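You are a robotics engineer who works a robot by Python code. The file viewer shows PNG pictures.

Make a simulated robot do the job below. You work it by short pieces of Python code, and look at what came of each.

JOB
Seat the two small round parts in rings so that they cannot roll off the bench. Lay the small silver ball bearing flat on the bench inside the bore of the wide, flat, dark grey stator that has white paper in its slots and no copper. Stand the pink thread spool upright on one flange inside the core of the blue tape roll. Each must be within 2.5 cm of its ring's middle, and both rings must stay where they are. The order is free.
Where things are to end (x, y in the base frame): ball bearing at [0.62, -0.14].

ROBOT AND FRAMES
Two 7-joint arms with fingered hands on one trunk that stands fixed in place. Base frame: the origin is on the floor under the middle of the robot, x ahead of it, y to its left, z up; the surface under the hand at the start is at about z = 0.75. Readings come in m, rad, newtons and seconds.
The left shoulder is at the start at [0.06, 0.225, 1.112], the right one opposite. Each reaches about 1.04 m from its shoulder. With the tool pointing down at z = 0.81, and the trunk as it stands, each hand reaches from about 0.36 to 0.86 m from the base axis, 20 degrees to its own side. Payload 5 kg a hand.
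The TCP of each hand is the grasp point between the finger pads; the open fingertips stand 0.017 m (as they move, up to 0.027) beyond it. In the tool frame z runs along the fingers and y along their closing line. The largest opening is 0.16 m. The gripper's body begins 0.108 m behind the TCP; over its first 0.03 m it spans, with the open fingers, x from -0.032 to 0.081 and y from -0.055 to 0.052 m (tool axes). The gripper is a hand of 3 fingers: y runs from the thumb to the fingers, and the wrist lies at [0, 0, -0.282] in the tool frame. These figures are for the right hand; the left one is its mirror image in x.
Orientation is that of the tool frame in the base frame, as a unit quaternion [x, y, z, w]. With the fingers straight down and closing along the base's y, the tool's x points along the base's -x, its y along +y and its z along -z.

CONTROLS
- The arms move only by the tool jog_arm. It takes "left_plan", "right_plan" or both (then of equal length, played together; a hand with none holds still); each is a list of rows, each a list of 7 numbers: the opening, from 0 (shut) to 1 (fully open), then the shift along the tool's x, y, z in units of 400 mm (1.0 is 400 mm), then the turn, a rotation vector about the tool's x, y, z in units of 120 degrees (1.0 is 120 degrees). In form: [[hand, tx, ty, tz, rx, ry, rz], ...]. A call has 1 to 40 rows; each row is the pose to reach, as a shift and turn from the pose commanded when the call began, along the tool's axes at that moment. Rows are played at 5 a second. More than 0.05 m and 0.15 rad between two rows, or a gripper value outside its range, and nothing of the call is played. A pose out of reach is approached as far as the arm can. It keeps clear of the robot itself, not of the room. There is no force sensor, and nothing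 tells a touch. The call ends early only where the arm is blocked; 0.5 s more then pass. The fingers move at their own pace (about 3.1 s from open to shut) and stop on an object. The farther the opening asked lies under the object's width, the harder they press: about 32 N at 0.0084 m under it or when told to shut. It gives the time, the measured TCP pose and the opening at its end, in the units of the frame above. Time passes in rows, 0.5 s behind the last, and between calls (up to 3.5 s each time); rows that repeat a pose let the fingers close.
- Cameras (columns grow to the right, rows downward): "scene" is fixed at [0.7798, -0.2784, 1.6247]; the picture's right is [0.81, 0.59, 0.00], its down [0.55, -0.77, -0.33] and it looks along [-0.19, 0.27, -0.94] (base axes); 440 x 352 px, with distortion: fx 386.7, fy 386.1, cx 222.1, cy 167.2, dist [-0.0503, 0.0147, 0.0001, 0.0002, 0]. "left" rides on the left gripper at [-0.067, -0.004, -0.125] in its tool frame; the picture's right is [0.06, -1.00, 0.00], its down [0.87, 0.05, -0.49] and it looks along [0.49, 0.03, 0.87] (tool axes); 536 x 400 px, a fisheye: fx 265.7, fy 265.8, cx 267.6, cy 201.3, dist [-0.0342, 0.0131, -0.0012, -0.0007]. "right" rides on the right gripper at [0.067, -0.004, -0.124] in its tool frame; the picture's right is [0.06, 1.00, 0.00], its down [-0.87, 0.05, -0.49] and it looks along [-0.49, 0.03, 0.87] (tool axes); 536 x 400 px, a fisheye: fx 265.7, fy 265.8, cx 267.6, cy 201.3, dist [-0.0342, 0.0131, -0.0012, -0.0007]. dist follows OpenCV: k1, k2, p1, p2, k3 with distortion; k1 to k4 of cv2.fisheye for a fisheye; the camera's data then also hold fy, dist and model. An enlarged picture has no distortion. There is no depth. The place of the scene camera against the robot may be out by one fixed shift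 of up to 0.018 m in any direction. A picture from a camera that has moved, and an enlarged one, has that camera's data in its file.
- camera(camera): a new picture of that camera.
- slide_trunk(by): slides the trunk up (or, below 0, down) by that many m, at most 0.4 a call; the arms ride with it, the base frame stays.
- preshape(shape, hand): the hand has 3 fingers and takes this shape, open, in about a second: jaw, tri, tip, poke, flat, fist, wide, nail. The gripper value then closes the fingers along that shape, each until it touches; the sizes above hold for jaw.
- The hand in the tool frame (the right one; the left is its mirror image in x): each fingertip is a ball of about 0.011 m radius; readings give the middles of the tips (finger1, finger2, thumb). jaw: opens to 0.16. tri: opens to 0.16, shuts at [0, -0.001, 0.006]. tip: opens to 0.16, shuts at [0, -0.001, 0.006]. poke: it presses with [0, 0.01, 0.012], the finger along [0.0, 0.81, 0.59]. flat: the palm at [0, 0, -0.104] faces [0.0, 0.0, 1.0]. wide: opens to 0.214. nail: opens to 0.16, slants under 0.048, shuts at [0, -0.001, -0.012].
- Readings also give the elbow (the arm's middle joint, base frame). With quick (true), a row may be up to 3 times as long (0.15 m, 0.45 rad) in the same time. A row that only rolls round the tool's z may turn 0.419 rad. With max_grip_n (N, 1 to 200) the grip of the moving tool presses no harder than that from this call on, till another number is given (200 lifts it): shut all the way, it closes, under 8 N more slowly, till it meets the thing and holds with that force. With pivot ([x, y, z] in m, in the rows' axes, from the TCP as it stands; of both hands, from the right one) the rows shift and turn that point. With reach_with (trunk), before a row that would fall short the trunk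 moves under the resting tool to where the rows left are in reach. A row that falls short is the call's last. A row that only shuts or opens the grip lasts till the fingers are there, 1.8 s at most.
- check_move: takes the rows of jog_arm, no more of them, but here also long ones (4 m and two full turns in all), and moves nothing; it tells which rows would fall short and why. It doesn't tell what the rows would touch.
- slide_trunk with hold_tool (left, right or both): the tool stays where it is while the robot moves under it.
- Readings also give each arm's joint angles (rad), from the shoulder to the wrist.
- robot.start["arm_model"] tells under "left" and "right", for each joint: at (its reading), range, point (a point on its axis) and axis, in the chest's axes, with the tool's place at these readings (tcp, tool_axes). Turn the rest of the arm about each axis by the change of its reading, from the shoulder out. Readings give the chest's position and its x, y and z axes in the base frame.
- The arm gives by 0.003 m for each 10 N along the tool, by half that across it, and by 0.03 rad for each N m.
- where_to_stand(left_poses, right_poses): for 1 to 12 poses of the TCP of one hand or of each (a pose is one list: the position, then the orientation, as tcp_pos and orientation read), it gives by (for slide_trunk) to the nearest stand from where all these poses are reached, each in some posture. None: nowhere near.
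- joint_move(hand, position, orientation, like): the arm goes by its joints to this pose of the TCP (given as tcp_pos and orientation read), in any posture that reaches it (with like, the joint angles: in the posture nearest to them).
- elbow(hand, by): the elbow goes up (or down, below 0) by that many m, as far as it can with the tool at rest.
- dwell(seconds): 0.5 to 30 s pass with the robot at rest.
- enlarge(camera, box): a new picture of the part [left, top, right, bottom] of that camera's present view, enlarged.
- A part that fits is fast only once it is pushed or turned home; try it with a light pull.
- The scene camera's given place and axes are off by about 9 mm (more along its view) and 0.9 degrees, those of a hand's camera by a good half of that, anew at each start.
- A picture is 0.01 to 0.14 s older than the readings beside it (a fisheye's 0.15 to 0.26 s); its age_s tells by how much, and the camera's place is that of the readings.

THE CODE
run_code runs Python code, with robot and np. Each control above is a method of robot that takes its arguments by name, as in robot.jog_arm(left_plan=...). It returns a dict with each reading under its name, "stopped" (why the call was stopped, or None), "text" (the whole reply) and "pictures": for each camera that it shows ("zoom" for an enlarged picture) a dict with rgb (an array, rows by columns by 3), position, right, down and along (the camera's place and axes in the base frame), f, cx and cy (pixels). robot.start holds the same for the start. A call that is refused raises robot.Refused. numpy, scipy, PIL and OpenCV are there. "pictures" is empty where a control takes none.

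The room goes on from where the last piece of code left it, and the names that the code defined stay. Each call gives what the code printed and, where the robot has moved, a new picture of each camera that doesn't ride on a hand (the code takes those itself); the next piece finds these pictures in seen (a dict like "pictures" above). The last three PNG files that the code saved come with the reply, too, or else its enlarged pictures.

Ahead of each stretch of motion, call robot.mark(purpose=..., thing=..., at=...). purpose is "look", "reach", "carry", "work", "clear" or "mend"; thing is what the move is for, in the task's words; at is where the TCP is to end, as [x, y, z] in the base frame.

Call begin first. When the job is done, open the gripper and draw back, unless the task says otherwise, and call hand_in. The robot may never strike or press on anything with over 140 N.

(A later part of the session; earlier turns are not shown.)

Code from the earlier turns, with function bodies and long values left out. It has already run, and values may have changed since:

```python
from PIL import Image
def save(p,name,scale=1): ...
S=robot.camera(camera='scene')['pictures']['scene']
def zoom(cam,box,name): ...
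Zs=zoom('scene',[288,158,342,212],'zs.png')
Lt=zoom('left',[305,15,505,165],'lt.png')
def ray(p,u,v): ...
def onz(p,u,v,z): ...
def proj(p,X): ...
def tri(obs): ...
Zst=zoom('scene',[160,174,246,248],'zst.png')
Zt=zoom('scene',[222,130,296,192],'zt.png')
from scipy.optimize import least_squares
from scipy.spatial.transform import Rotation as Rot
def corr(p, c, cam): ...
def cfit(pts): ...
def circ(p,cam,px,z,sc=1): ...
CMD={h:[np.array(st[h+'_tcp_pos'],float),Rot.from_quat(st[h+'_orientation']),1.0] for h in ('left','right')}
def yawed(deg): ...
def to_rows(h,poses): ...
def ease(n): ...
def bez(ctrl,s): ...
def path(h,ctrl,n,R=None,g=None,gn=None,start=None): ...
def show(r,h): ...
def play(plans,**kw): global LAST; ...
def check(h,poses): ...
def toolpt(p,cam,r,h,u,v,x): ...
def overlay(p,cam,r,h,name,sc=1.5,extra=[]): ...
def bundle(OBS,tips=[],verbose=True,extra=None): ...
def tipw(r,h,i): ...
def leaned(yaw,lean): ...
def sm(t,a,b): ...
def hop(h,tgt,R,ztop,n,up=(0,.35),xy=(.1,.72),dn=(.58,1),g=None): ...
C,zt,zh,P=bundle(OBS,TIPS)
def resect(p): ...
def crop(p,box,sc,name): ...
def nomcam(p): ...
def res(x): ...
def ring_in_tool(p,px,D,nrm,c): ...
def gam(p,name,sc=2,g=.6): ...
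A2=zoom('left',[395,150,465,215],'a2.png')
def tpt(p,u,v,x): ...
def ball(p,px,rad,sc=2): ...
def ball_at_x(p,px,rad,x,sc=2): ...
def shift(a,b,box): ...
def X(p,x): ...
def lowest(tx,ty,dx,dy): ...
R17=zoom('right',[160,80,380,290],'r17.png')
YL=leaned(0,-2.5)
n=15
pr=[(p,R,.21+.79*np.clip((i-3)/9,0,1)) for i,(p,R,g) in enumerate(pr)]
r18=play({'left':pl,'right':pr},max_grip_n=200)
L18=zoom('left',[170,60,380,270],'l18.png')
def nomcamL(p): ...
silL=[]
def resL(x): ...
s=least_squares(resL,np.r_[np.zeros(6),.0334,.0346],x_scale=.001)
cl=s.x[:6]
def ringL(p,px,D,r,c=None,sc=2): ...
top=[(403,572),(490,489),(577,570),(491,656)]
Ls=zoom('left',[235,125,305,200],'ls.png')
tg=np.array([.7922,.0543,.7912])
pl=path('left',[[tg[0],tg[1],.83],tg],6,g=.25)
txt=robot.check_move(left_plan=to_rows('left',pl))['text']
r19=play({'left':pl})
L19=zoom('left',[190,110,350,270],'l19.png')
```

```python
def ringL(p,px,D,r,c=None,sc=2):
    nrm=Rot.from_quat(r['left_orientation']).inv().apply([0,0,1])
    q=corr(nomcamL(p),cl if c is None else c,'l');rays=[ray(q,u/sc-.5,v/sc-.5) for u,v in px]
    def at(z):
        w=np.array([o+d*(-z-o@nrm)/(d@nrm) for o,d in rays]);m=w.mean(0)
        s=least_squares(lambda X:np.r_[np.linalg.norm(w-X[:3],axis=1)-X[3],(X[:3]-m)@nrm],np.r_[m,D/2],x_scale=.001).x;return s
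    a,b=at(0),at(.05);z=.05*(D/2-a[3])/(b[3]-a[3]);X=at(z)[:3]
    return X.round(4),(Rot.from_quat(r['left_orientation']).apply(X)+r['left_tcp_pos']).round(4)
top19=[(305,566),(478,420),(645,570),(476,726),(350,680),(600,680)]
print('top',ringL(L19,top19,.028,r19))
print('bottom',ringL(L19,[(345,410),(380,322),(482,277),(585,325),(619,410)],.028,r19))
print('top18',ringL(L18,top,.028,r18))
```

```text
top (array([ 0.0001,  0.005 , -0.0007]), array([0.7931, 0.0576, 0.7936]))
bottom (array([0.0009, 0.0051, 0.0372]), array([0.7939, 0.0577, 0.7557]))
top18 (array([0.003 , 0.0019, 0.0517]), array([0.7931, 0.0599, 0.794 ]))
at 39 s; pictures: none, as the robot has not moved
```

```python
tg=CMD['left'][0]+[0,.0018,-.0005]
r20=play({'left':[(tg,YL,.2),(tg,YL,0.),(tg,YL,0.)]},max_grip_n=8)
L20=zoom('left',[190,110,350,270],'l20.png');gam(L20,'l20.png',g=.8)
```

```text
t 40.9 stopped None
  left tcp_pos [0.7924, 0.0548, 0.7906]
  left orientation [-0.001, 1.0, 0.0, 0.022]
  left gripper_width 0.0131
  left fingertips [[-0.015, 0.0177, 0.0055], [0.015, 0.0186, 0.006], [-0.0004, -0.0157, 0.0052]]
  left joint angles [-0.236, 1.396, -0.117, 0.648, -0.641, 1.349, 1.511]
  chest [-0.0, -0.0002, 1.1105] cmd [0.7922 0.0561 0.7907]
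l20.png (536, 536, 3) {'position': array([0.8519, 0.0512, 0.9192]), 'right': array([-0.0611, -0.9982, -0.0022]), 'down': array([-0.8903,  0.0535,  0.4523]), 'along': array([-0.4513,  0.0295, -0.8918]), 'f': 820.3, 'cx': 259.2, 'cy': 308.1, 'age_s': 0.201}
at 41 s; pictures: scene, l20.png
```

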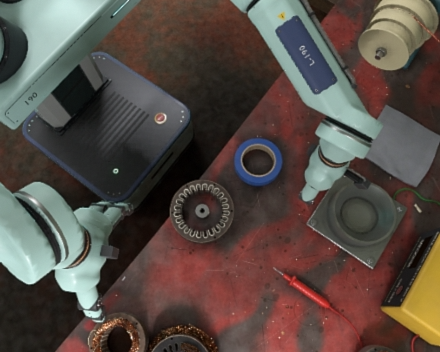

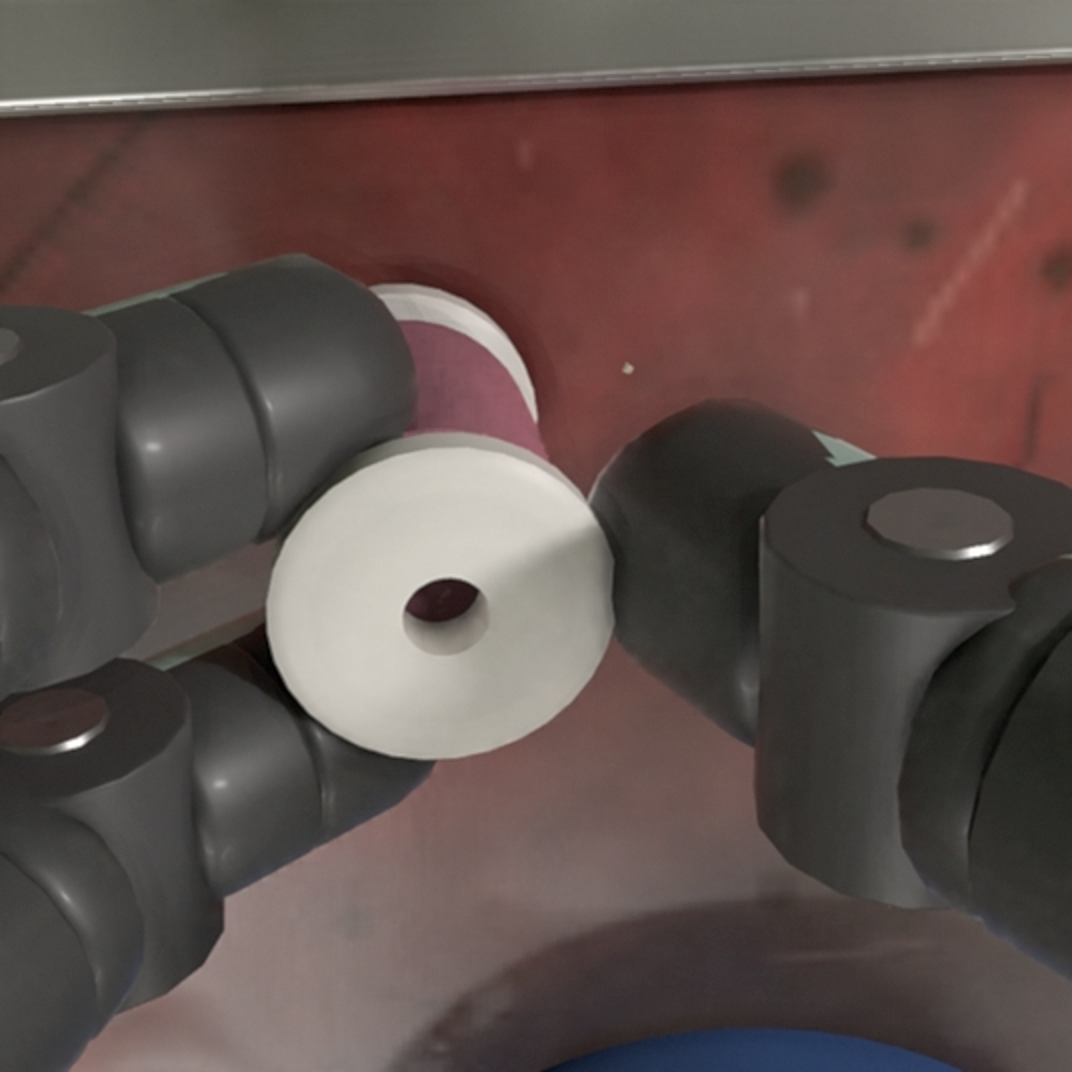

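```python
robot.mark(purpose='carry',thing='pink thread spool',at=[0.652,0.026,0.791])
pl=path('left',[[.792,.056,.85],[.67,.03,.845],[.652,.025,.828]],10);pl.append(pl[-1])
print([p.round(3).tolist() for p,_,_ in pl])
txt=robot.check_move(left_plan=to_rows('left',pl))['text'];assert 'every row' in txt,txt
r21=play({'left':pl})
L21=zoom('left',[150,50,390,280],'l21.png');gam(L21,'l21.png',g=.8)
L21b=zoom('left',[205,135,315,245],'l21b.png');gam(L21b,'l21b.png',g=.8)
```

```text
[[0.792, 0.056, 0.795], [0.788, 0.055, 0.808], [0.776, 0.053, 0.822], [0.756, 0.048, 0.832], [0.732, 0.043, 0.837], [0.708, 0.038, 0.839], [0.686, 0.033, 0.838], [0.667, 0.029, 0.835], [0.656, 0.026, 0.831], [0.652, 0.025, 0.828], [0.652, 0.025, 0.828]]
t 43.3 stopped None
  left tcp_pos [0.6521, 0.0252, 0.8288]
  left orientation [-0.001, 1.0, 0.0, 0.022]
  left gripper_width 0.0111
  left fingertips [[-0.0146, 0.0145, 0.0064], [0.015, 0.0143, 0.0069], [0.0002, -0.0133, 0.0043]]
  left joint angles [-0.382, 1.007, -0.112, 1.471, -0.604, 0.897, 1.927]
  chest [0.0001, 0.0003, 1.1116] cmd [0.652 0.025 0.828]
l21.png (536, 536, 3) {'position': array([0.7122, 0.0209, 0.9548]), 'right': array([-0.0623, -0.9981, -0.0034]), 'down': array([-0.8895,  0.0539,  0.4538]), 'along': array([-0.4527,  0.0313, -0.8911]), 'f': 474.2, 'cx': 261.4, 'cy': 358.2, 'age_s': 0.195}
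l21b.png (536, 536, 3) {'position': array([0.7122, 0.0209, 0.9548]), 'right': array([-0.0623, -0.9981, -0.0034]), 'down': array([-0.8895,  0.0539,  0.4538]), 'along': array([-0.4527,  0.0313, -0.8911]), 'f': 1242.4, 'cx': 306.1, 'cy': 324.8, 'age_s': 0.195}
at 43 s; pictures: scene, l21.png, l21b.png
```

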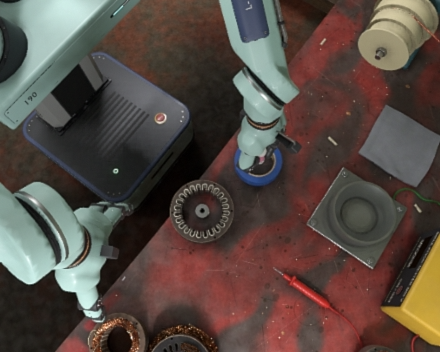

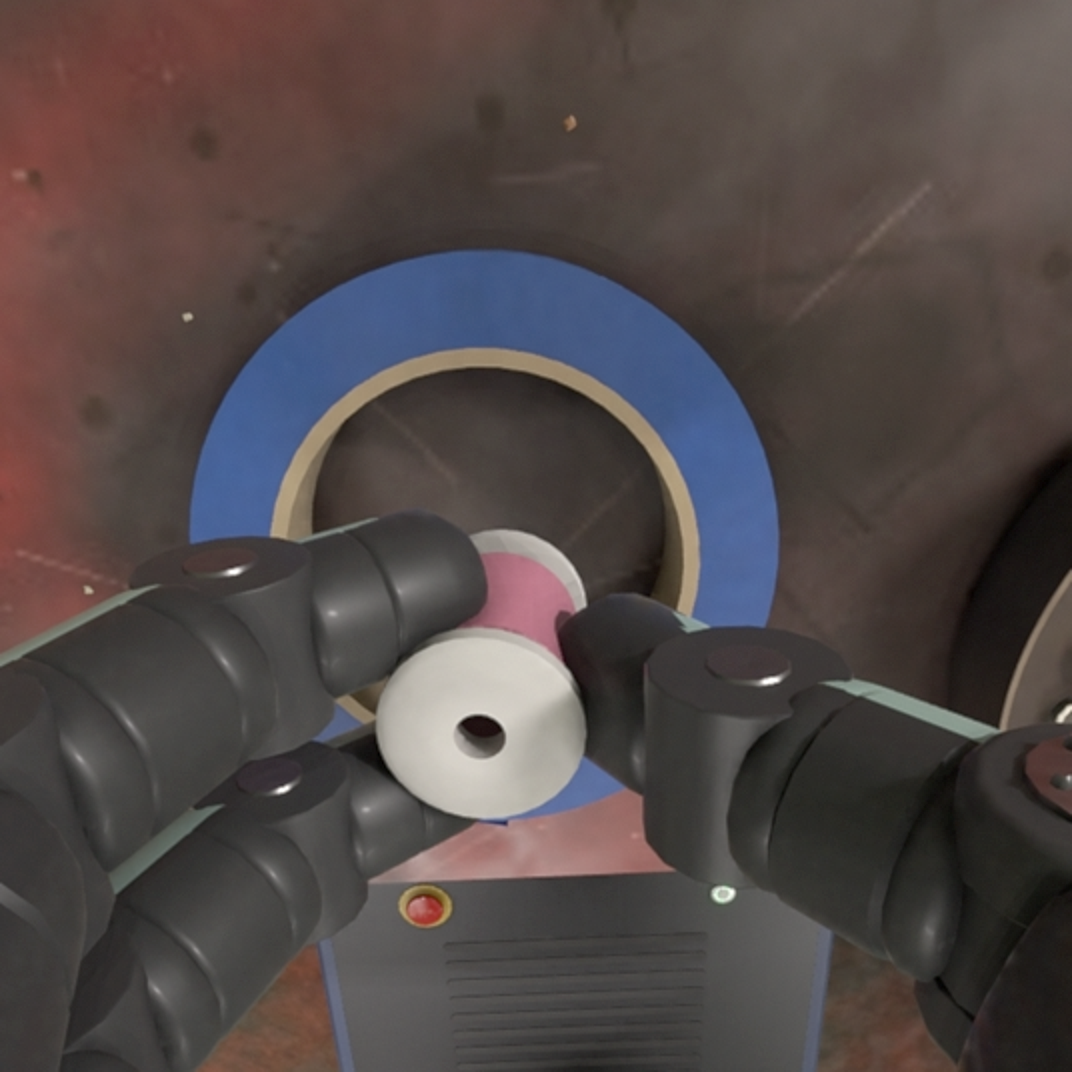

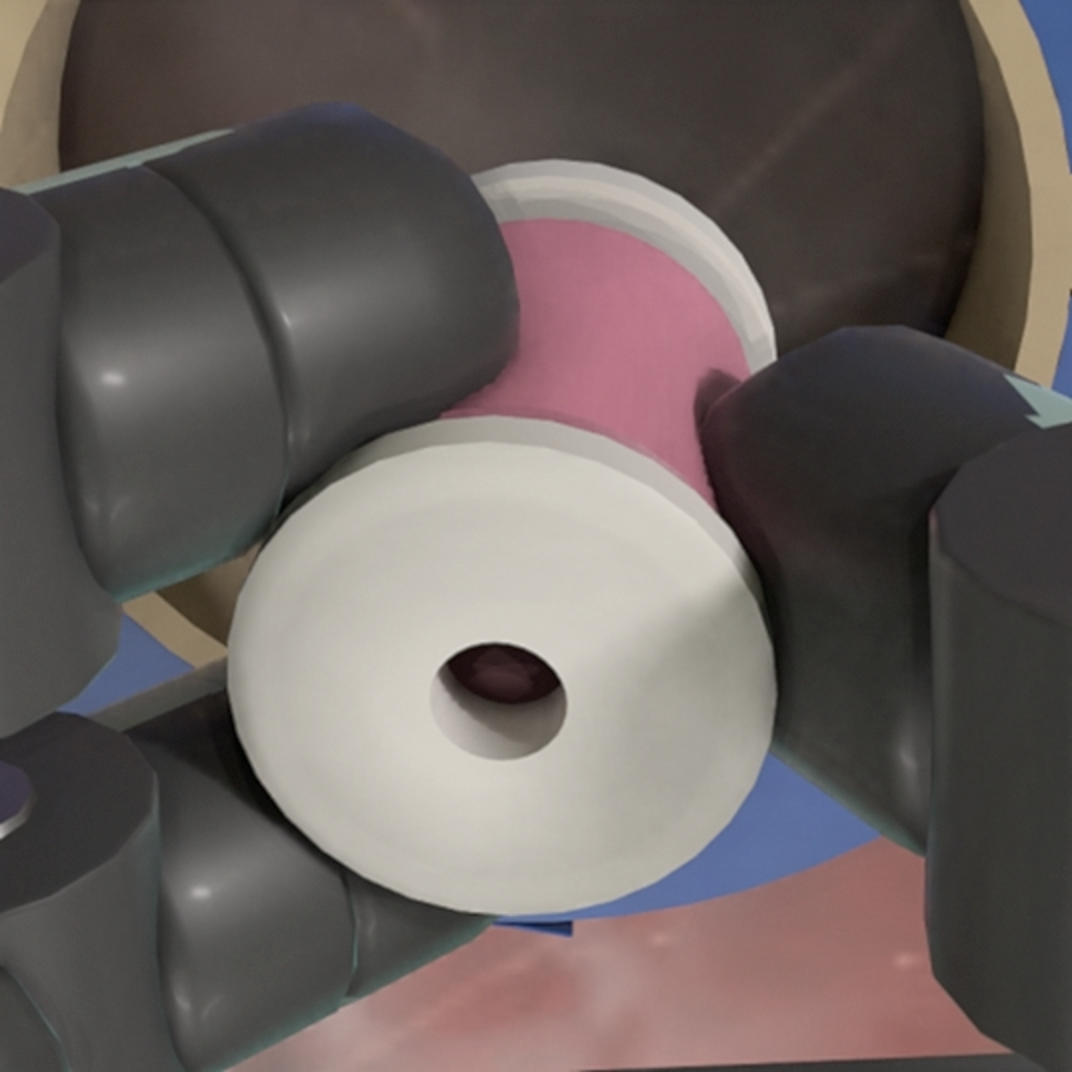

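```python
SP={'ls':(Ls,r18,dict(hole=[(491,495),(420,562),(562,562),(491,630)],far=[(491,817),(300,738),(682,738),(216,600),(767,600)],near=[(491,262),(350,302),(632,302)],bot=[(491,96),(330,160),(650,160),(258,280),(720,280)])),
 'l19':(L19,r19,dict(hole=[(476,547),(434,584),(518,584),(476,623)],far=[(476,726),(350,677),(602,677),(308,600),(642,600)],near=[(480,407),(390,430),(570,431)],bot=[(482,277),(385,317),(582,319),(347,390),(617,390)])),
 'l21':(L21b,r21,dict(hole=[(499,642),(430,700),(568,702),(499,760)],far=[(500,914),(330,852),(680,857),(236,740),(771,745)],near=[(495,416),(400,430),(610,437),(690,487)],bot=[(555,159),(490,169),(640,176),(710,218),(760,290),(776,350)]))}
def circ_res(p,px,c,ax,R_):
    q=corr(nomcamL(p),cl,'l');out=[]
    for u,v in px:
        o,d=ray(q,u/2-.5,v/2-.5);w=o+d*((c-o)@ax)/(d@ax);out.append(np.linalg.norm(w-c)-R_)
    return out
def resS(x):
    rh,h1,h2,h3=x[:4];r=[]
    for j,(k,(p_,rr,D)) in enumerate(SP.items()):
        T=x[4+3*j:7+3*j];ax=Rot.from_quat(rr['left_orientation']).inv().apply([0,0,-1])
        if k=='l21': ax=np.r_[x[13],x[14],1.];ax/=np.linalg.norm(ax)
        r+=circ_res(p_,D['hole'],T,ax,rh)+circ_res(p_,D['far'],T+ax*h1,ax,.014)+circ_res(p_,D['near'],T+ax*h2,ax,.014)+circ_res(p_,D['bot'],T+ax*h3,ax,.014)
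    return np.array(r)/.0001
s=least_squares(resS,np.r_[.0034,.001,.003,.043,0,0,.05,0,0,0,0,0,-.005,0,0],x_scale=.001);print(s.x.round(4),np.abs(s.fun).max())
T21=s.x[10:13];ax21=np.r_[s.x[13:15],1.];ax21/=np.linalg.norm(ax21)
R21=Rot.from_quat(r21['left_orientation'])
print('top at r19 world',Rot.from_quat(r19['left_orientation']).apply(s.x[7:10])+r19['left_tcp_pos'],'r18',Rot.from_quat(r18['left_orientation']).apply(s.x[4:7])+r18['left_tcp_pos'])
print('axis world',R21.apply(ax21),'tilt deg',np.degrees(np.arccos(-R21.apply(ax21)[2])))
print('tape outer',ringL(L21,[(190,530),(260,340),(490,249),(700,345),(779,550),(765,640),(600,800)],.1122,r21))
print('tape core',ringL(L21,[(272,530),(330,410),(485,348),(640,410),(699,560)],.0822,r21))
q=corr(L21,cl,'l');print(cfit([onz(q,u/2,v/2,.7745) for u,v in [(190,530),(260,340),(490,249),(700,345),(779,550),(765,640),(600,800)]]))
```

```text
[ 0.0035  0.0015  0.0035  0.0412  0.0027  0.002   0.0506 -0.0006  0.0049
 -0.0028 -0.0007  0.007  -0.0129 -0.0043 -0.0555] 3.3922780988376693
top at r19 world [0.79367665 0.05750023 0.79570397] r18 [0.79329718 0.0600107  0.79517311]
axis world [ 0.04833267 -0.05532048 -0.99729815] tilt deg 4.212755021947455
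tape outer (array([0.0019, 0.0087, 0.052 ]), array([0.6525, 0.0339, 0.7767]))
tape core (array([0.0023, 0.0086, 0.0534]), array([0.6521, 0.0338, 0.7753]))
(array([0.6499, 0.0337]), np.float64(0.1131), 0.00034)
at 43 s; pictures: none, as the robot has not moved
```

```python
def tptL(p,u,v,x):
    o,d=ray(corr(nomcamL(p),cl,'l'),u/2-.5,v/2-.5);return (o+d*(x-o[0])/d[0]).round(4)
def ballL(p,px,rad,x):
    q=corr(nomcamL(p),cl,'l');rays=[ray(q,u/2-.5,v/2-.5) for u,v in px]
    rs=lambda yz:[np.linalg.norm((np.r_[x,yz]-o)-d*((np.r_[x,yz]-o)@d))-rad for o,d in rays]
    return np.r_[x,min((least_squares(rs,[y0,.005],x_scale=.001) for y0 in (-.03,.03)),key=lambda s:s.cost).x].round(4)
print('now f1',ballL(L21b,[(360,106),(430,140),(490,205),(517,290),(514,350)],.0104,-.015),'th',ballL(L21b,[(880,326),(820,340),(760,372),(715,410)],.0119,0))
print('now DIP',tptL(L21,220,563,-.026),tptL(L21,270,775,.004),tptL(L21,749,664,-.0125))
print('r18 DIP',tptL(L18,45,823,.004),tptL(L18,942,668,-.0125))
print('r20 DIP',tptL(L20,50,718,.004),tptL(L20,940,520,-.0125),ballL(L20,[(310,256),(360,285),(400,330),(416,385)],.0104,-.015),ballL(L20,[(730,400),(680,413),(630,450),(597,485)],.0119,0))
print('r19',ballL(L19,[(150,263),(210,295),(252,350),(264,400),(250,455)],.0104,-.015),ballL(L19,[(920,386),(860,405),(800,455),(774,530),(790,595)],.0119,0))
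```

```text
now f1 [-0.015   0.0161  0.0054] th [ 0.     -0.0139  0.0036]
now DIP [-0.026   0.0359 -0.0131] [ 0.004   0.0354 -0.0128] [-0.0125 -0.026  -0.0187]
r18 DIP [ 0.004   0.0513 -0.0147] [-0.0125 -0.0438 -0.0186]
r20 DIP [ 0.004   0.0378 -0.0128] [-0.0125 -0.0283 -0.0181] [-0.015   0.0195  0.006 ] [ 0.     -0.0164  0.0036]
r19 [-0.015   0.032   0.0057] [ 0.     -0.0324  0.0047]
at 43 s; pictures: none, as the robot has not moved
```

```python
from scipy.spatial.transform import Rotation
tilt=np.arctan2(-ax21[1],ax21[2])
a=YL.apply(ax21);v=np.cross(a,[0,0,-1]);YP=Rot.from_rotvec(v/np.linalg.norm(v)*np.arcsin(np.linalg.norm(v)))*YL
print(YP.as_quat().round(4),YP.apply(ax21).round(4))
def fingers(w,held=False):
    if held: yf,yt=.016,-.0139;w=.006
    else: yf,yt=.0114+w/2,-(.0124+w/2)
    sf=np.radians(np.interp(w,[.006,.046],[47,40]));sT=np.radians(np.interp(w,[.006,.046],[29,21]));S_=[]
    for x in (-.015,.015):
        b=np.array([x,yf,.0058]);dd=np.array([0,np.sin(sf),-np.cos(sf)])
        S_+=[(b+dd*t,.0106,'f') for t in np.linspace(0,.027,14)]
        S_+=[(b+[sx,sy,.0115],.002,'n') for sx in (-.006,.006) for sy in (-.002,.005)]
    b=np.array([0,yt,.0042]);dd=np.array([0,-np.sin(sT),-np.cos(sT)])
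    S_+=[(b+dd*t,.012,'t') for t in np.linspace(0,.026,14)]
    S_+=[(b+[sx,sy,.013],.002,'n') for sx in (-.007,.007) for sy in (-.007,0.001)]
    return S_
bot_tool=T21+ax21*.045
def clear(w,dy,dz,off,held=False):
    # frame: bench z=0, tape centre at origin, spool at (0,off); hand shifted by dy,dz from its touch-down pose
    tcp=np.array([0,off,0])-YP.apply(bot_tool)+[0,dy,dz];rim={};fl={}
    for c,r_,k in fingers(w,held):
        P_=YP.apply(c)+tcp;rr=np.hypot(P_[0],P_[1])
        rim[k]=min(rim.get(k,1),np.hypot(max(0,.038-rr),max(0,P_[2]-.025))-r_)
        rs=np.hypot(P_[0],P_[1]-off)
        fl[k]=min(fl.get(k,1),np.hypot(max(0,rs-.014),max(0,.0395-P_[2],P_[2]-.045))-r_)
    return {k:round(1000*float(x),1) for k,x in rim.items()},{k:round(1000*float(x),1) for k,x in fl.items()}
for off in (0,.002):
    print('off',off,'held',clear(0,0,0,off,True))
    for w,dy,dz in [(.012,.001,0),(.016,.002,0),(.02,.003,0),(.02,.003,.003),(.026,.0035,.003),(.026,.0035,.006),(.03,.0035,.008),(.03,.0035,.012),(.036,.0035,.018),(.036,.0035,.025)]:
        print('  ',w,dy,dz,clear(w,dy,dz,off))
```

```text
[ 6.000e-04  9.996e-01  2.770e-02 -2.100e-03] [-0.  0. -1.]
off 0 held ({'f': 6.8, 'n': 8.7, 't': 4.2}, {'f': -0.7, 'n': 22.2, 't': -0.2})
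   0.012 0.001 0 ({'f': 5.5, 'n': 5.3, 't': 1.3}, {'f': 0.6, 'n': 22.2, 't': 2.8})
   0.016 0.002 0 ({'f': 3.8, 'n': 4.3, 't': 0.4}, {'f': 2.4, 'n': 22.2, 't': 3.6})
   0.02 0.003 0 ({'f': 2.0, 'n': 3.4, 't': -0.4}, {'f': 4.2, 'n': 22.5, 't': 4.4})
   0.02 0.003 0.003 ({'f': 3.7, 'n': 3.4, 't': 1.1}, {'f': 2.4, 'n': 19.6, 't': 3.0})
   0.026 0.0035 0.003 ({'f': 1.5, 'n': 0.9, 't': -1.1}, {'f': 4.7, 'n': 20.4, 't': 5.2})
   0.026 0.0035 0.006 ({'f': 3.2, 'n': 0.9, 't': 0.3}, {'f': 3.1, 'n': 17.6, 't': 3.8})
   0.03 0.0035 0.008 ({'f': 3.4, 'n': -1.0, 't': 0.1}, {'f': 3.8, 'n': 16.6, 't': 4.8})
   0.03 0.0035 0.012 ({'f': 6.6, 'n': -1.0, 't': 3.3}, {'f': 3.2, 'n': 13.4, 't': 4.0})
   0.036 0.0035 0.018 ({'f': 11.1, 'n': 3.4, 't': 7.5}, {'f': 5.8, 'n': 12.0, 't': 6.9})
   0.036 0.0035 0.025 ({'f': 17.9, 'n': 10.4, 't': 14.3}, {'f': 7.5, 'n': 10.8, 't': 7.8})
off 0.002 held ({'f': 5.6, 'n': 8.0, 't': 5.9}, {'f': -0.7, 'n': 22.2, 't': -0.2})
   0.012 0.001 0 ({'f': 4.3, 'n': 6.4, 't': 3.0}, {'f': 0.6, 'n': 22.2, 't': 2.8})
   0.016 0.002 0 ({'f': 2.5, 'n': 4.3, 't': 2.2}, {'f': 2.4, 'n': 22.2, 't': 3.6})
   0.02 0.003 0 ({'f': 0.6, 'n': 2.1, 't': 1.3}, {'f': 4.2, 'n': 22.5, 't': 4.4})
   0.02 0.003 0.003 ({'f': 2.4, 'n': 2.1, 't': 2.8}, {'f': 2.4, 'n': 19.6, 't': 3.0})
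   0.026 0.0035 0.003 ({'f': 0.2, 'n': -0.7, 't': 0.6}, {'f': 4.7, 'n': 20.4, 't': 5.2})
   0.026 0.0035 0.006 ({'f': 2.0, 'n': -0.7, 't': 2.0}, {'f': 3.1, 'n': 17.6, 't': 3.8})
   0.03 0.0035 0.008 ({'f': 2.4, 'n': -2.0, 't': 1.5}, {'f': 3.8, 'n': 16.6, 't': 4.8})
   0.03 0.0035 0.012 ({'f': 5.8, 'n': 0.9, 't': 4.5}, {'f': 3.2, 'n': 13.4, 't': 4.0})
   0.036 0.0035 0.018 ({'f': 10.6, 'n': 3.4, 't': 8.1}, {'f': 5.8, 'n': 12.0, 't': 6.9})
   0.036 0.0035 0.025 ({'f': 17.5, 'n': 10.4, 't': 14.8}, {'f': 7.5, 'n': 10.8, 't': 7.8})
at 43 s; pictures: none, as the robot has not moved
```

```python
tcp=np.array([.6523,.0348,.7955])-YP.apply(T21);print(tcp)
tg=tcp+[0,0,-.0008]
robot.mark(purpose='carry',thing='pink thread spool',at=[round(float(x),3) for x in tcp])
pl=path('left',[[tg[0],tg[1],.815],tg],6,R=YP);pl.append(pl[-1])
txt=robot.check_move(left_plan=to_rows('left',pl))['text'];assert 'every row' in txt,txt
r22=play({'left':pl})
L22=zoom('left',[130,50,410,300],'l22.png');gam(L22,'l22.png',g=.8)
L22b=zoom('left',[205,135,315,245],'l22b.png');gam(L22b,'l22b.png',g=.8)
```

```text
[0.65157154 0.02851292 0.78221465]
t 44.9 stopped None
  left tcp_pos [0.6514, 0.0288, 0.7814]
  left orientation [-0.001, 1.0, 0.026, 0.001]
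  left gripper_width 0.0106
  left fingertips [[-0.0146, 0.0145, 0.0064], [0.0152, 0.0143, 0.0052], [-0.0007, -0.0133, 0.0024]]
  left joint angles [-0.37, 1.115, -0.119, 1.396, -0.637, 0.932, 1.934]
  chest [-0.0002, 0.0003, 1.1113] cmd [0.6516 0.0285 0.7814]
l22.png (536, 536, 3) {'position': array([0.7159, 0.0178, 0.9054]), 'right': array([-0.0612, -0.9967, -0.0532]), 'down': array([-0.8698,  0.0271,  0.4927]), 'along': array([-0.4896,  0.0764, -0.8685]), 'f': 391.9, 'cx': 261.9, 'cy': 326.6, 'age_s': 0.186}
l22b.png (536, 536, 3) {'position': array([0.7159, 0.0178, 0.9054]), 'right': array([-0.0612, -0.9967, -0.0532]), 'down': array([-0.8698,  0.0271,  0.4927]), 'along': array([-0.4896,  0.0764, -0.8685]), 'f': 1242.4, 'cx': 306.1, 'cy': 324.8, 'age_s': 0.186}
at 45 s; pictures: scene, l22.png, l22b.png
```

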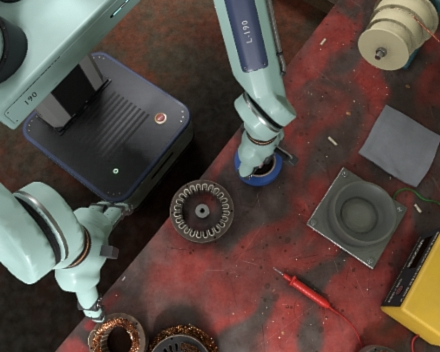

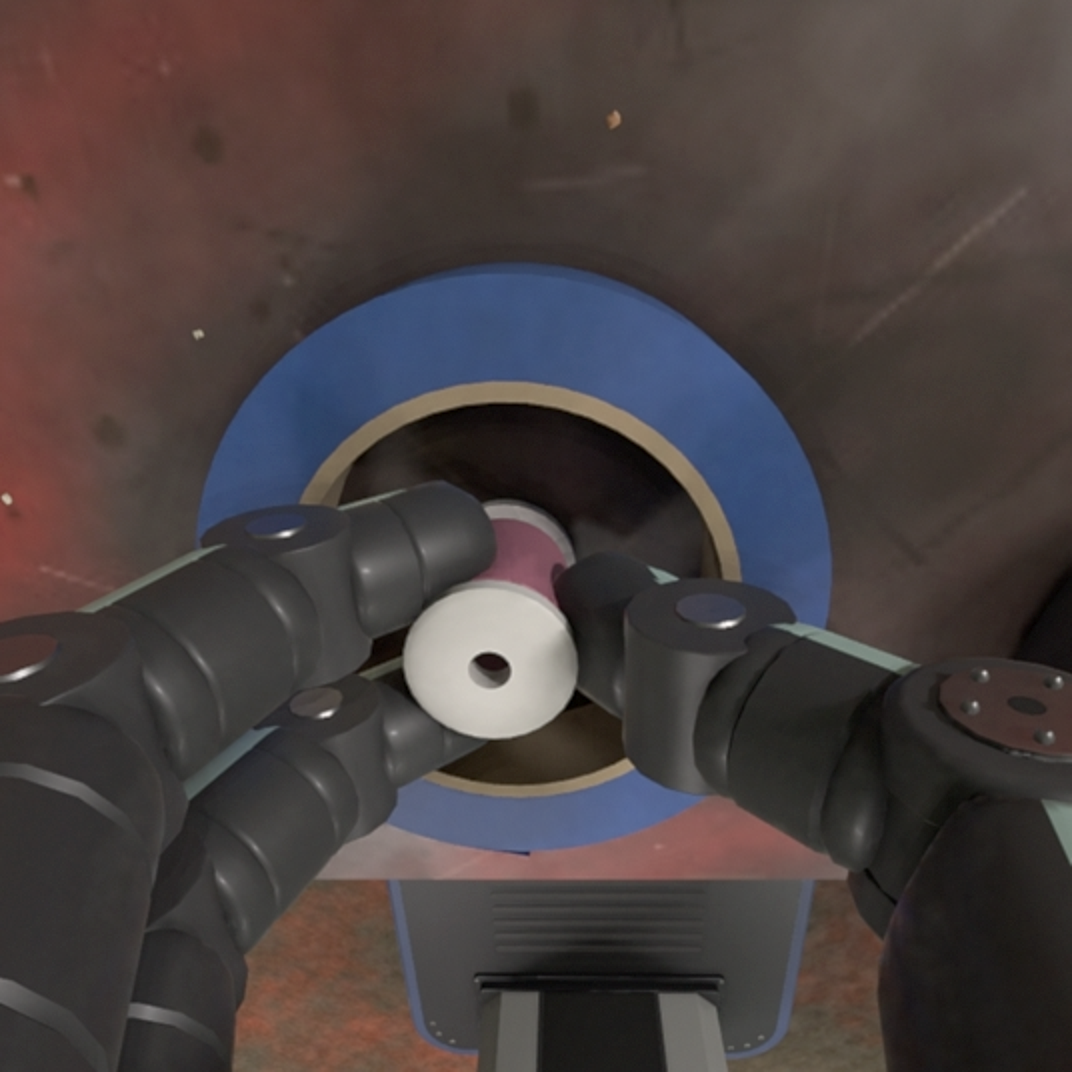

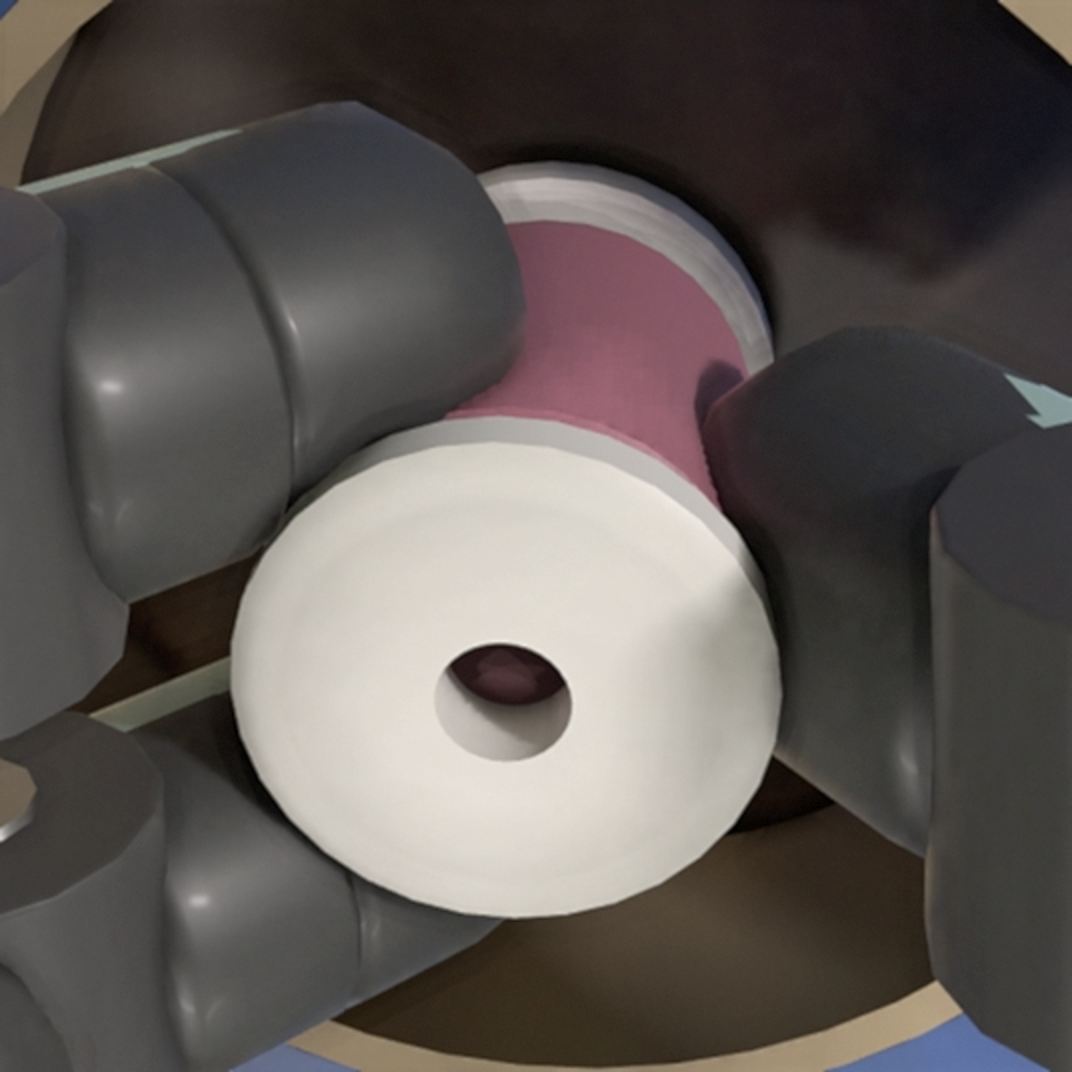

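```python
t_o=ringL(L22,[(198,530),(260,376),(520,274),(740,366),(832,575),(520,850),(650,829)],.1122,r22);print('tape outer',t_o)
t_i=ringL(L22,[(302,500),(380,413),(515,381),(660,432),(741,570),(520,798),(620,776)],.0822,r22);print('core',t_i)
R22=Rot.from_quat(r22['left_orientation'])
print('spool top world',R22.apply(T21)+r22['left_tcp_pos'],'foot',R22.apply(bot_tool)+r22['left_tcp_pos'])
q=corr(L22,cl,'l');q1=corr(L21,cl,'l')
for a_,b_ in [((614,119),(570,123)),((198,334),(187.5,316.5)),((7,499),(88,590))]:
    pass
for nm,(u,v) in dict(t5=(614,119),t6=(198,334)).items(): print(nm,[onz(q,u/2-.5,v/2-.5,z).round(4) for z in (.749,.751,.753)],P[nm].round(4))
for z in (.749,.751,.753): print(z,np.linalg.norm(onz(q,614/2-.5,119/2-.5,z)-onz(q,198/2-.5,334/2-.5,z)),np.linalg.norm(P['t5']-P['t6']))
```

```text
tape outer (array([0.0001, 0.0041, 0.0063]), array([0.6513, 0.0332, 0.7753]))
core (array([0.0001, 0.0039, 0.0062]), array([0.6513, 0.0331, 0.7754]))
spool top world [0.65202474 0.03513445 0.79466812] foot [0.6523115  0.03498131 0.74966929]
t5 [array([0.7242, 0.0135, 0.749 ]), array([0.724 , 0.0136, 0.751 ]), array([0.7239, 0.0137, 0.753 ])] [0.728  0.0144 0.7512]
t6 [array([0.6953, 0.0896, 0.749 ]), array([0.6955, 0.0887, 0.751 ]), array([0.6957, 0.0877, 0.753 ])] [0.6996 0.09   0.7513]
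0.749 0.08140509970794589 0.08076630019867331
0.751 0.08032987892334469 0.08076630019867331
0.753 0.07925465813874344 0.08076630019867331
at 45 s; pictures: none, as the robot has not moved
```

```python
pT=CMD['left'][0].copy()
robot.mark(purpose='clear',thing='pink thread spool',at=[0.62,0.17,0.95])
r23=play({'left':[(pT+[0,.0005,0],YP,.018/.16),(pT+[0,.002,.0003],YP,.018/.16),(pT+[0,.002,.0003],YP,.018/.16)]})
L23b=zoom('left',[185,115,335,265],'l23b.png');gam(L23b,'l23b.png',g=.8)
```

```text
t 46.8 stopped None
  left tcp_pos [0.6515, 0.03, 0.7813]
  left orientation [-0.001, 1.0, 0.026, 0.001]
  left gripper_width 0.0181
  left fingertips [[-0.0146, 0.0195, 0.0055], [0.015, 0.019, 0.006], [-0.0003, -0.0208, 0.0045]]
  left joint angles [-0.368, 1.114, -0.12, 1.396, -0.637, 0.93, 1.932]
  chest [-0.0, 0.0002, 1.1113] cmd [0.6516 0.0305 0.7817]
l23b.png (536, 536, 3) {'position': array([0.7181, 0.0203, 0.9054]), 'right': array([-0.0602, -0.9967, -0.0536]), 'down': array([-0.8709,  0.0263,  0.4908]), 'along': array([-0.4878,  0.0763, -0.8696]), 'f': 883.3, 'cx': 296.8, 'cy': 310.8, 'age_s': 0.195}
at 47 s; pictures: scene, l23b.png
```

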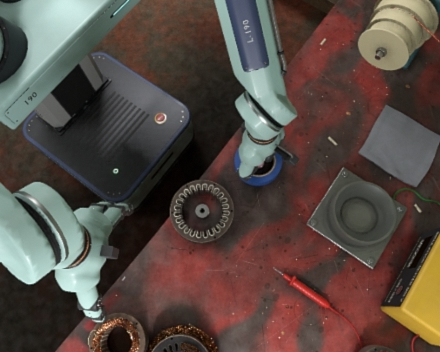

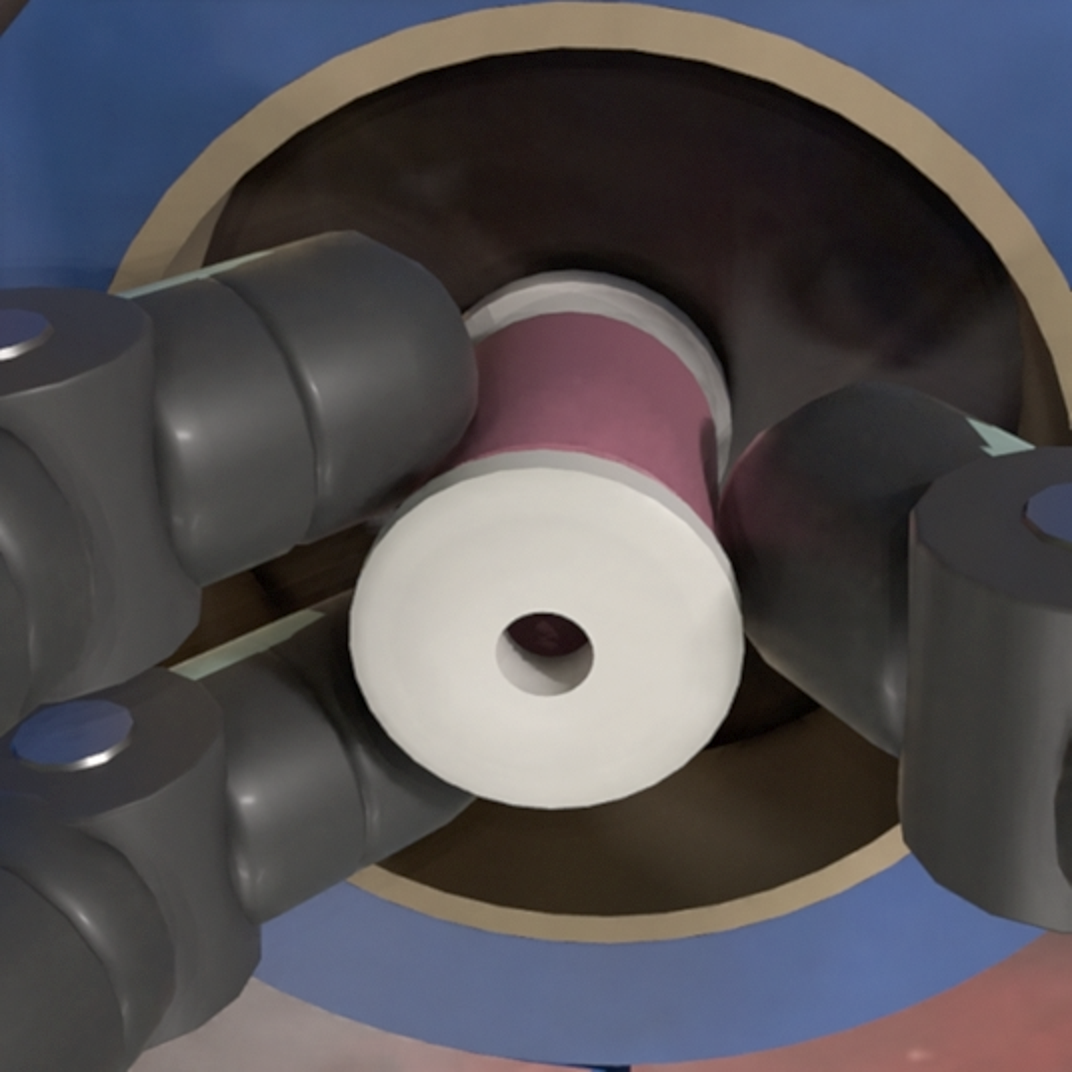

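```python
seq=[(.003,.002,.022),(.0035,.005,.026),(.0035,.009,.030),(.0035,.014,.034),(.0035,.021,.039),(.0035,.031,.046),(.0035,.045,.053),(.0035,.063,.061)]
pl=[(pT+[0,dy,dz],YP,w/.16) for dy,dz,w in seq]
p0,_,g0=pl[-1];ctrl=[p0,p0+[0,0,.07],np.array([.61,.16,.96])]
n=10
for i in range(1,n+1):
    t=i/n;s_=1-(1-t)**2*(1+1.0*t)   # starts at speed, ends at rest
    pl.append((bez(ctrl,s_),YP,min(1,g0+(1-g0)*i/n)))
print(np.round([np.linalg.norm(b[0]-a[0]) for a,b in zip(pl[:-1],pl[1:])],3))
txt=robot.check_move(left_plan=to_rows('left',pl))['text'];assert 'every row' in txt,txt
r24=play({'left':pl},max_grip_n=200)
E1=zoom('scene',[160,125,300,255],'e1.png');save(E1,'e1.png',2)
E2=zoom('scene',[222,130,296,192],'e2.png');save(E2,'e2.png',2)
E3=zoom('scene',[160,174,246,248],'e3.png');save(E3,'e3.png',2)
```

```text
[0.003 0.004 0.005 0.007 0.01  0.014 0.018 0.015 0.017 0.019 0.022 0.024
 0.025 0.024 0.021 0.014 0.005]
t 50.8 stopped None
  left tcp_pos [0.6102, 0.1598, 0.9609]
  left orientation [0.001, 1.0, 0.026, 0.001]
  left gripper_width 0.0969
  left fingertips [[-0.0148, 0.0581, 0.0072], [0.0153, 0.0586, 0.0064], [-0.0001, -0.061, 0.0053]]
  left joint angles [-0.323, 0.644, -0.159, 1.651, -0.675, 1.129, 1.686]
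  chest [-0.0001, 0.0003, 1.1112] cmd [0.61 0.16 0.96]
e1.png (351, 440, 3) {'position': array([ 0.7798, -0.2784,  1.6247]), 'right': array([0.8099, 0.5865, 0.    ]), 'down': array([ 0.5542, -0.7653, -0.3274]), 'along': array([-0.192 ,  0.2651, -0.9449]), 'f': 1037.6, 'cx': 198.6, 'cy': 113.6, 'age_s': 0.093}
e2.png (351, 440, 3) {'position': array([ 0.7798, -0.2784,  1.6247]), 'right': array([0.8099, 0.5865, 0.    ]), 'down': array([ 0.5542, -0.7653, -0.3274]), 'along': array([-0.192 ,  0.2651, -0.9449]), 'f': 2178.6, 'cx': 11.6, 'cy': 210.4, 'age_s': 0.07}
e3.png (351, 440, 3) {'position': array([ 0.7798, -0.2784,  1.6247]), 'right': array([0.8099, 0.5865, 0.    ]), 'down': array([ 0.5542, -0.7653, -0.3274]), 'along': array([-0.192 ,  0.2651, -0.9449]), 'f': 1823.1, 'cx': 310.4, 'cy': -32.2, 'age_s': 0.071}
at 52 s; pictures: scene, e1.png, e2.png, e3.png
```

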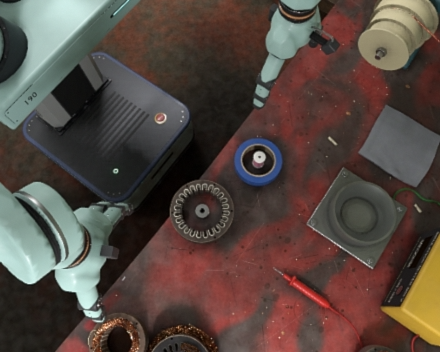

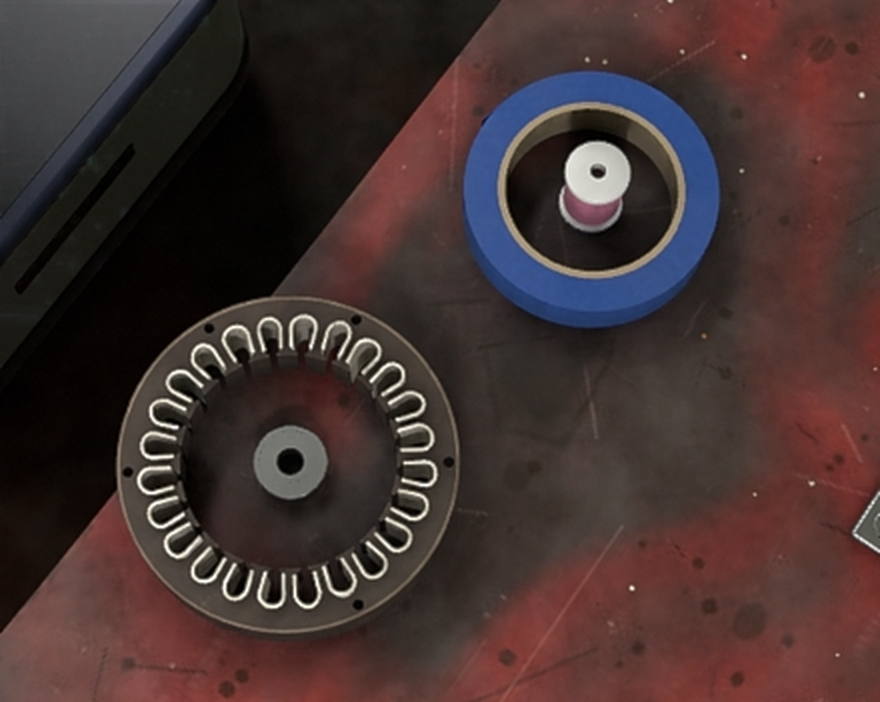

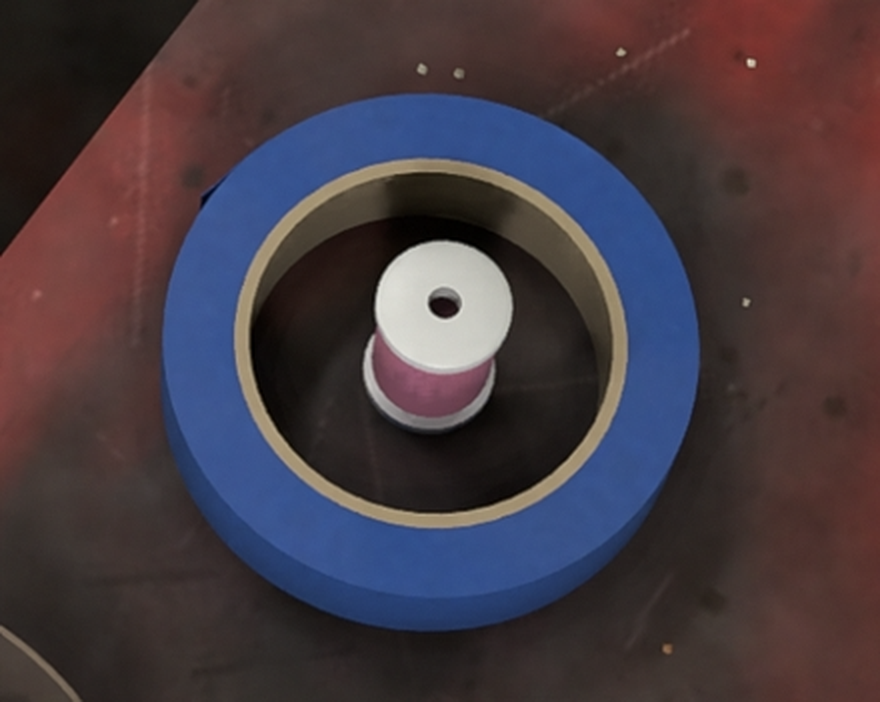

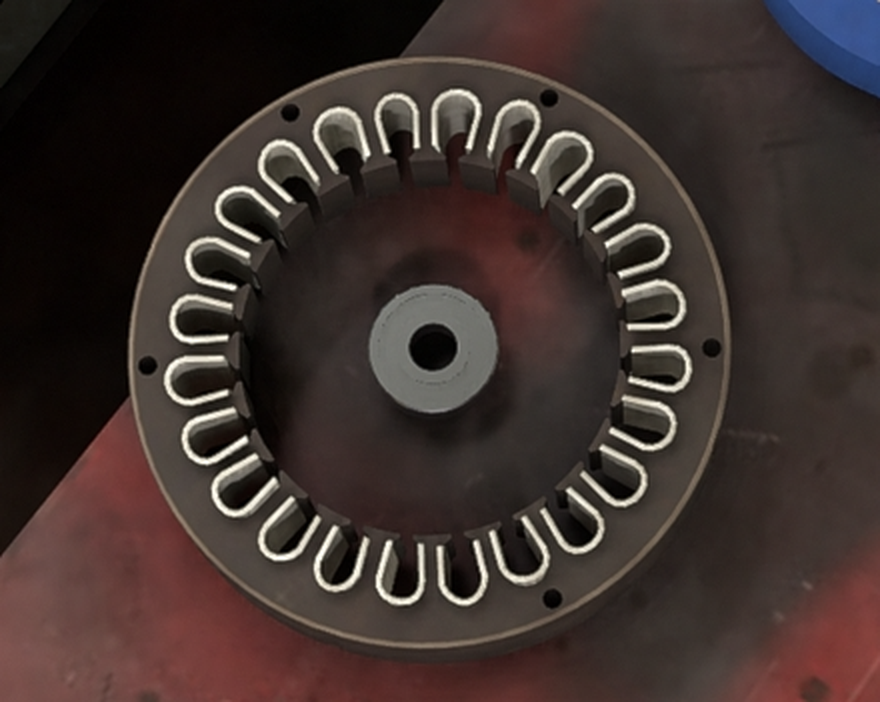

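```python
b=circ(E3,'s',[(369,348),(433,285),(498,348),(434,413)],.7595,2);sc=circ(E3,'s',[(129,355),(440,57),(731,350),(430,647)],.778,2)
sp_t=circ(E2,'s',[(375,305),(444,240),(513,305),(444,371)],.7945,2);sp_b=circ(E2,'s',[(363,370),(385,414),(429,430),(475,412),(495,372)],.752,2);tp=circ(E2,'s',[(162,345),(430,94),(699,350),(432,597)],.775,2)
print('bearing',b,'stator',sc,'off',np.linalg.norm(b[0]-sc[0]),'to goal',np.linalg.norm(b[0]-[.62,-.14]))
print('spool top',sp_t,'foot',sp_b,'tape',tp,'off',np.linalg.norm(sp_t[0]-tp[0]))
print('tape shift px',shift(Zt,E2,(75,150,160,300)),'stator shift px',shift(Zst,E3,(60,100,130,260)))
SE=robot.camera(camera='scene')['pictures']['scene']
Image.fromarray(np.hstack([S['rgb'],SE['rgb']])).resize((1760,704),Image.LANCZOS).save('cmp.png')
RE=robot.camera(camera='right')['pictures']['right'];save(RE,'r.png',2)
```

```text
bearing (array([ 0.6148, -0.1386]), np.float64(0.0317), 9e-05) stator (array([ 0.6168, -0.141 ]), np.float64(0.1438), 3e-05) off 0.0031240998703626517 to goal 0.00538516480713449
spool top (array([0.6529, 0.0357]), np.float64(0.0286), 0.00012) foot (array([0.6521, 0.0374]), np.float64(0.0284), 0.00012) tape (array([0.6521, 0.0346]), np.float64(0.1126), 1e-05) off 0.001360147050873561
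tape shift px (array([0.03, 0.11]), [[0.9994999766349792, 0.0008999999845400453], [-0.0038999998942017555, 1.0037000179290771]], 0.998) stator shift px (array([-0.01,  0.  ]), [[0.9998000264167786, 9.999999747378752e-05], [-0.0003000000142492354, 1.0]], 1.0)
at 52 s; pictures: cmp.png, r.png
```

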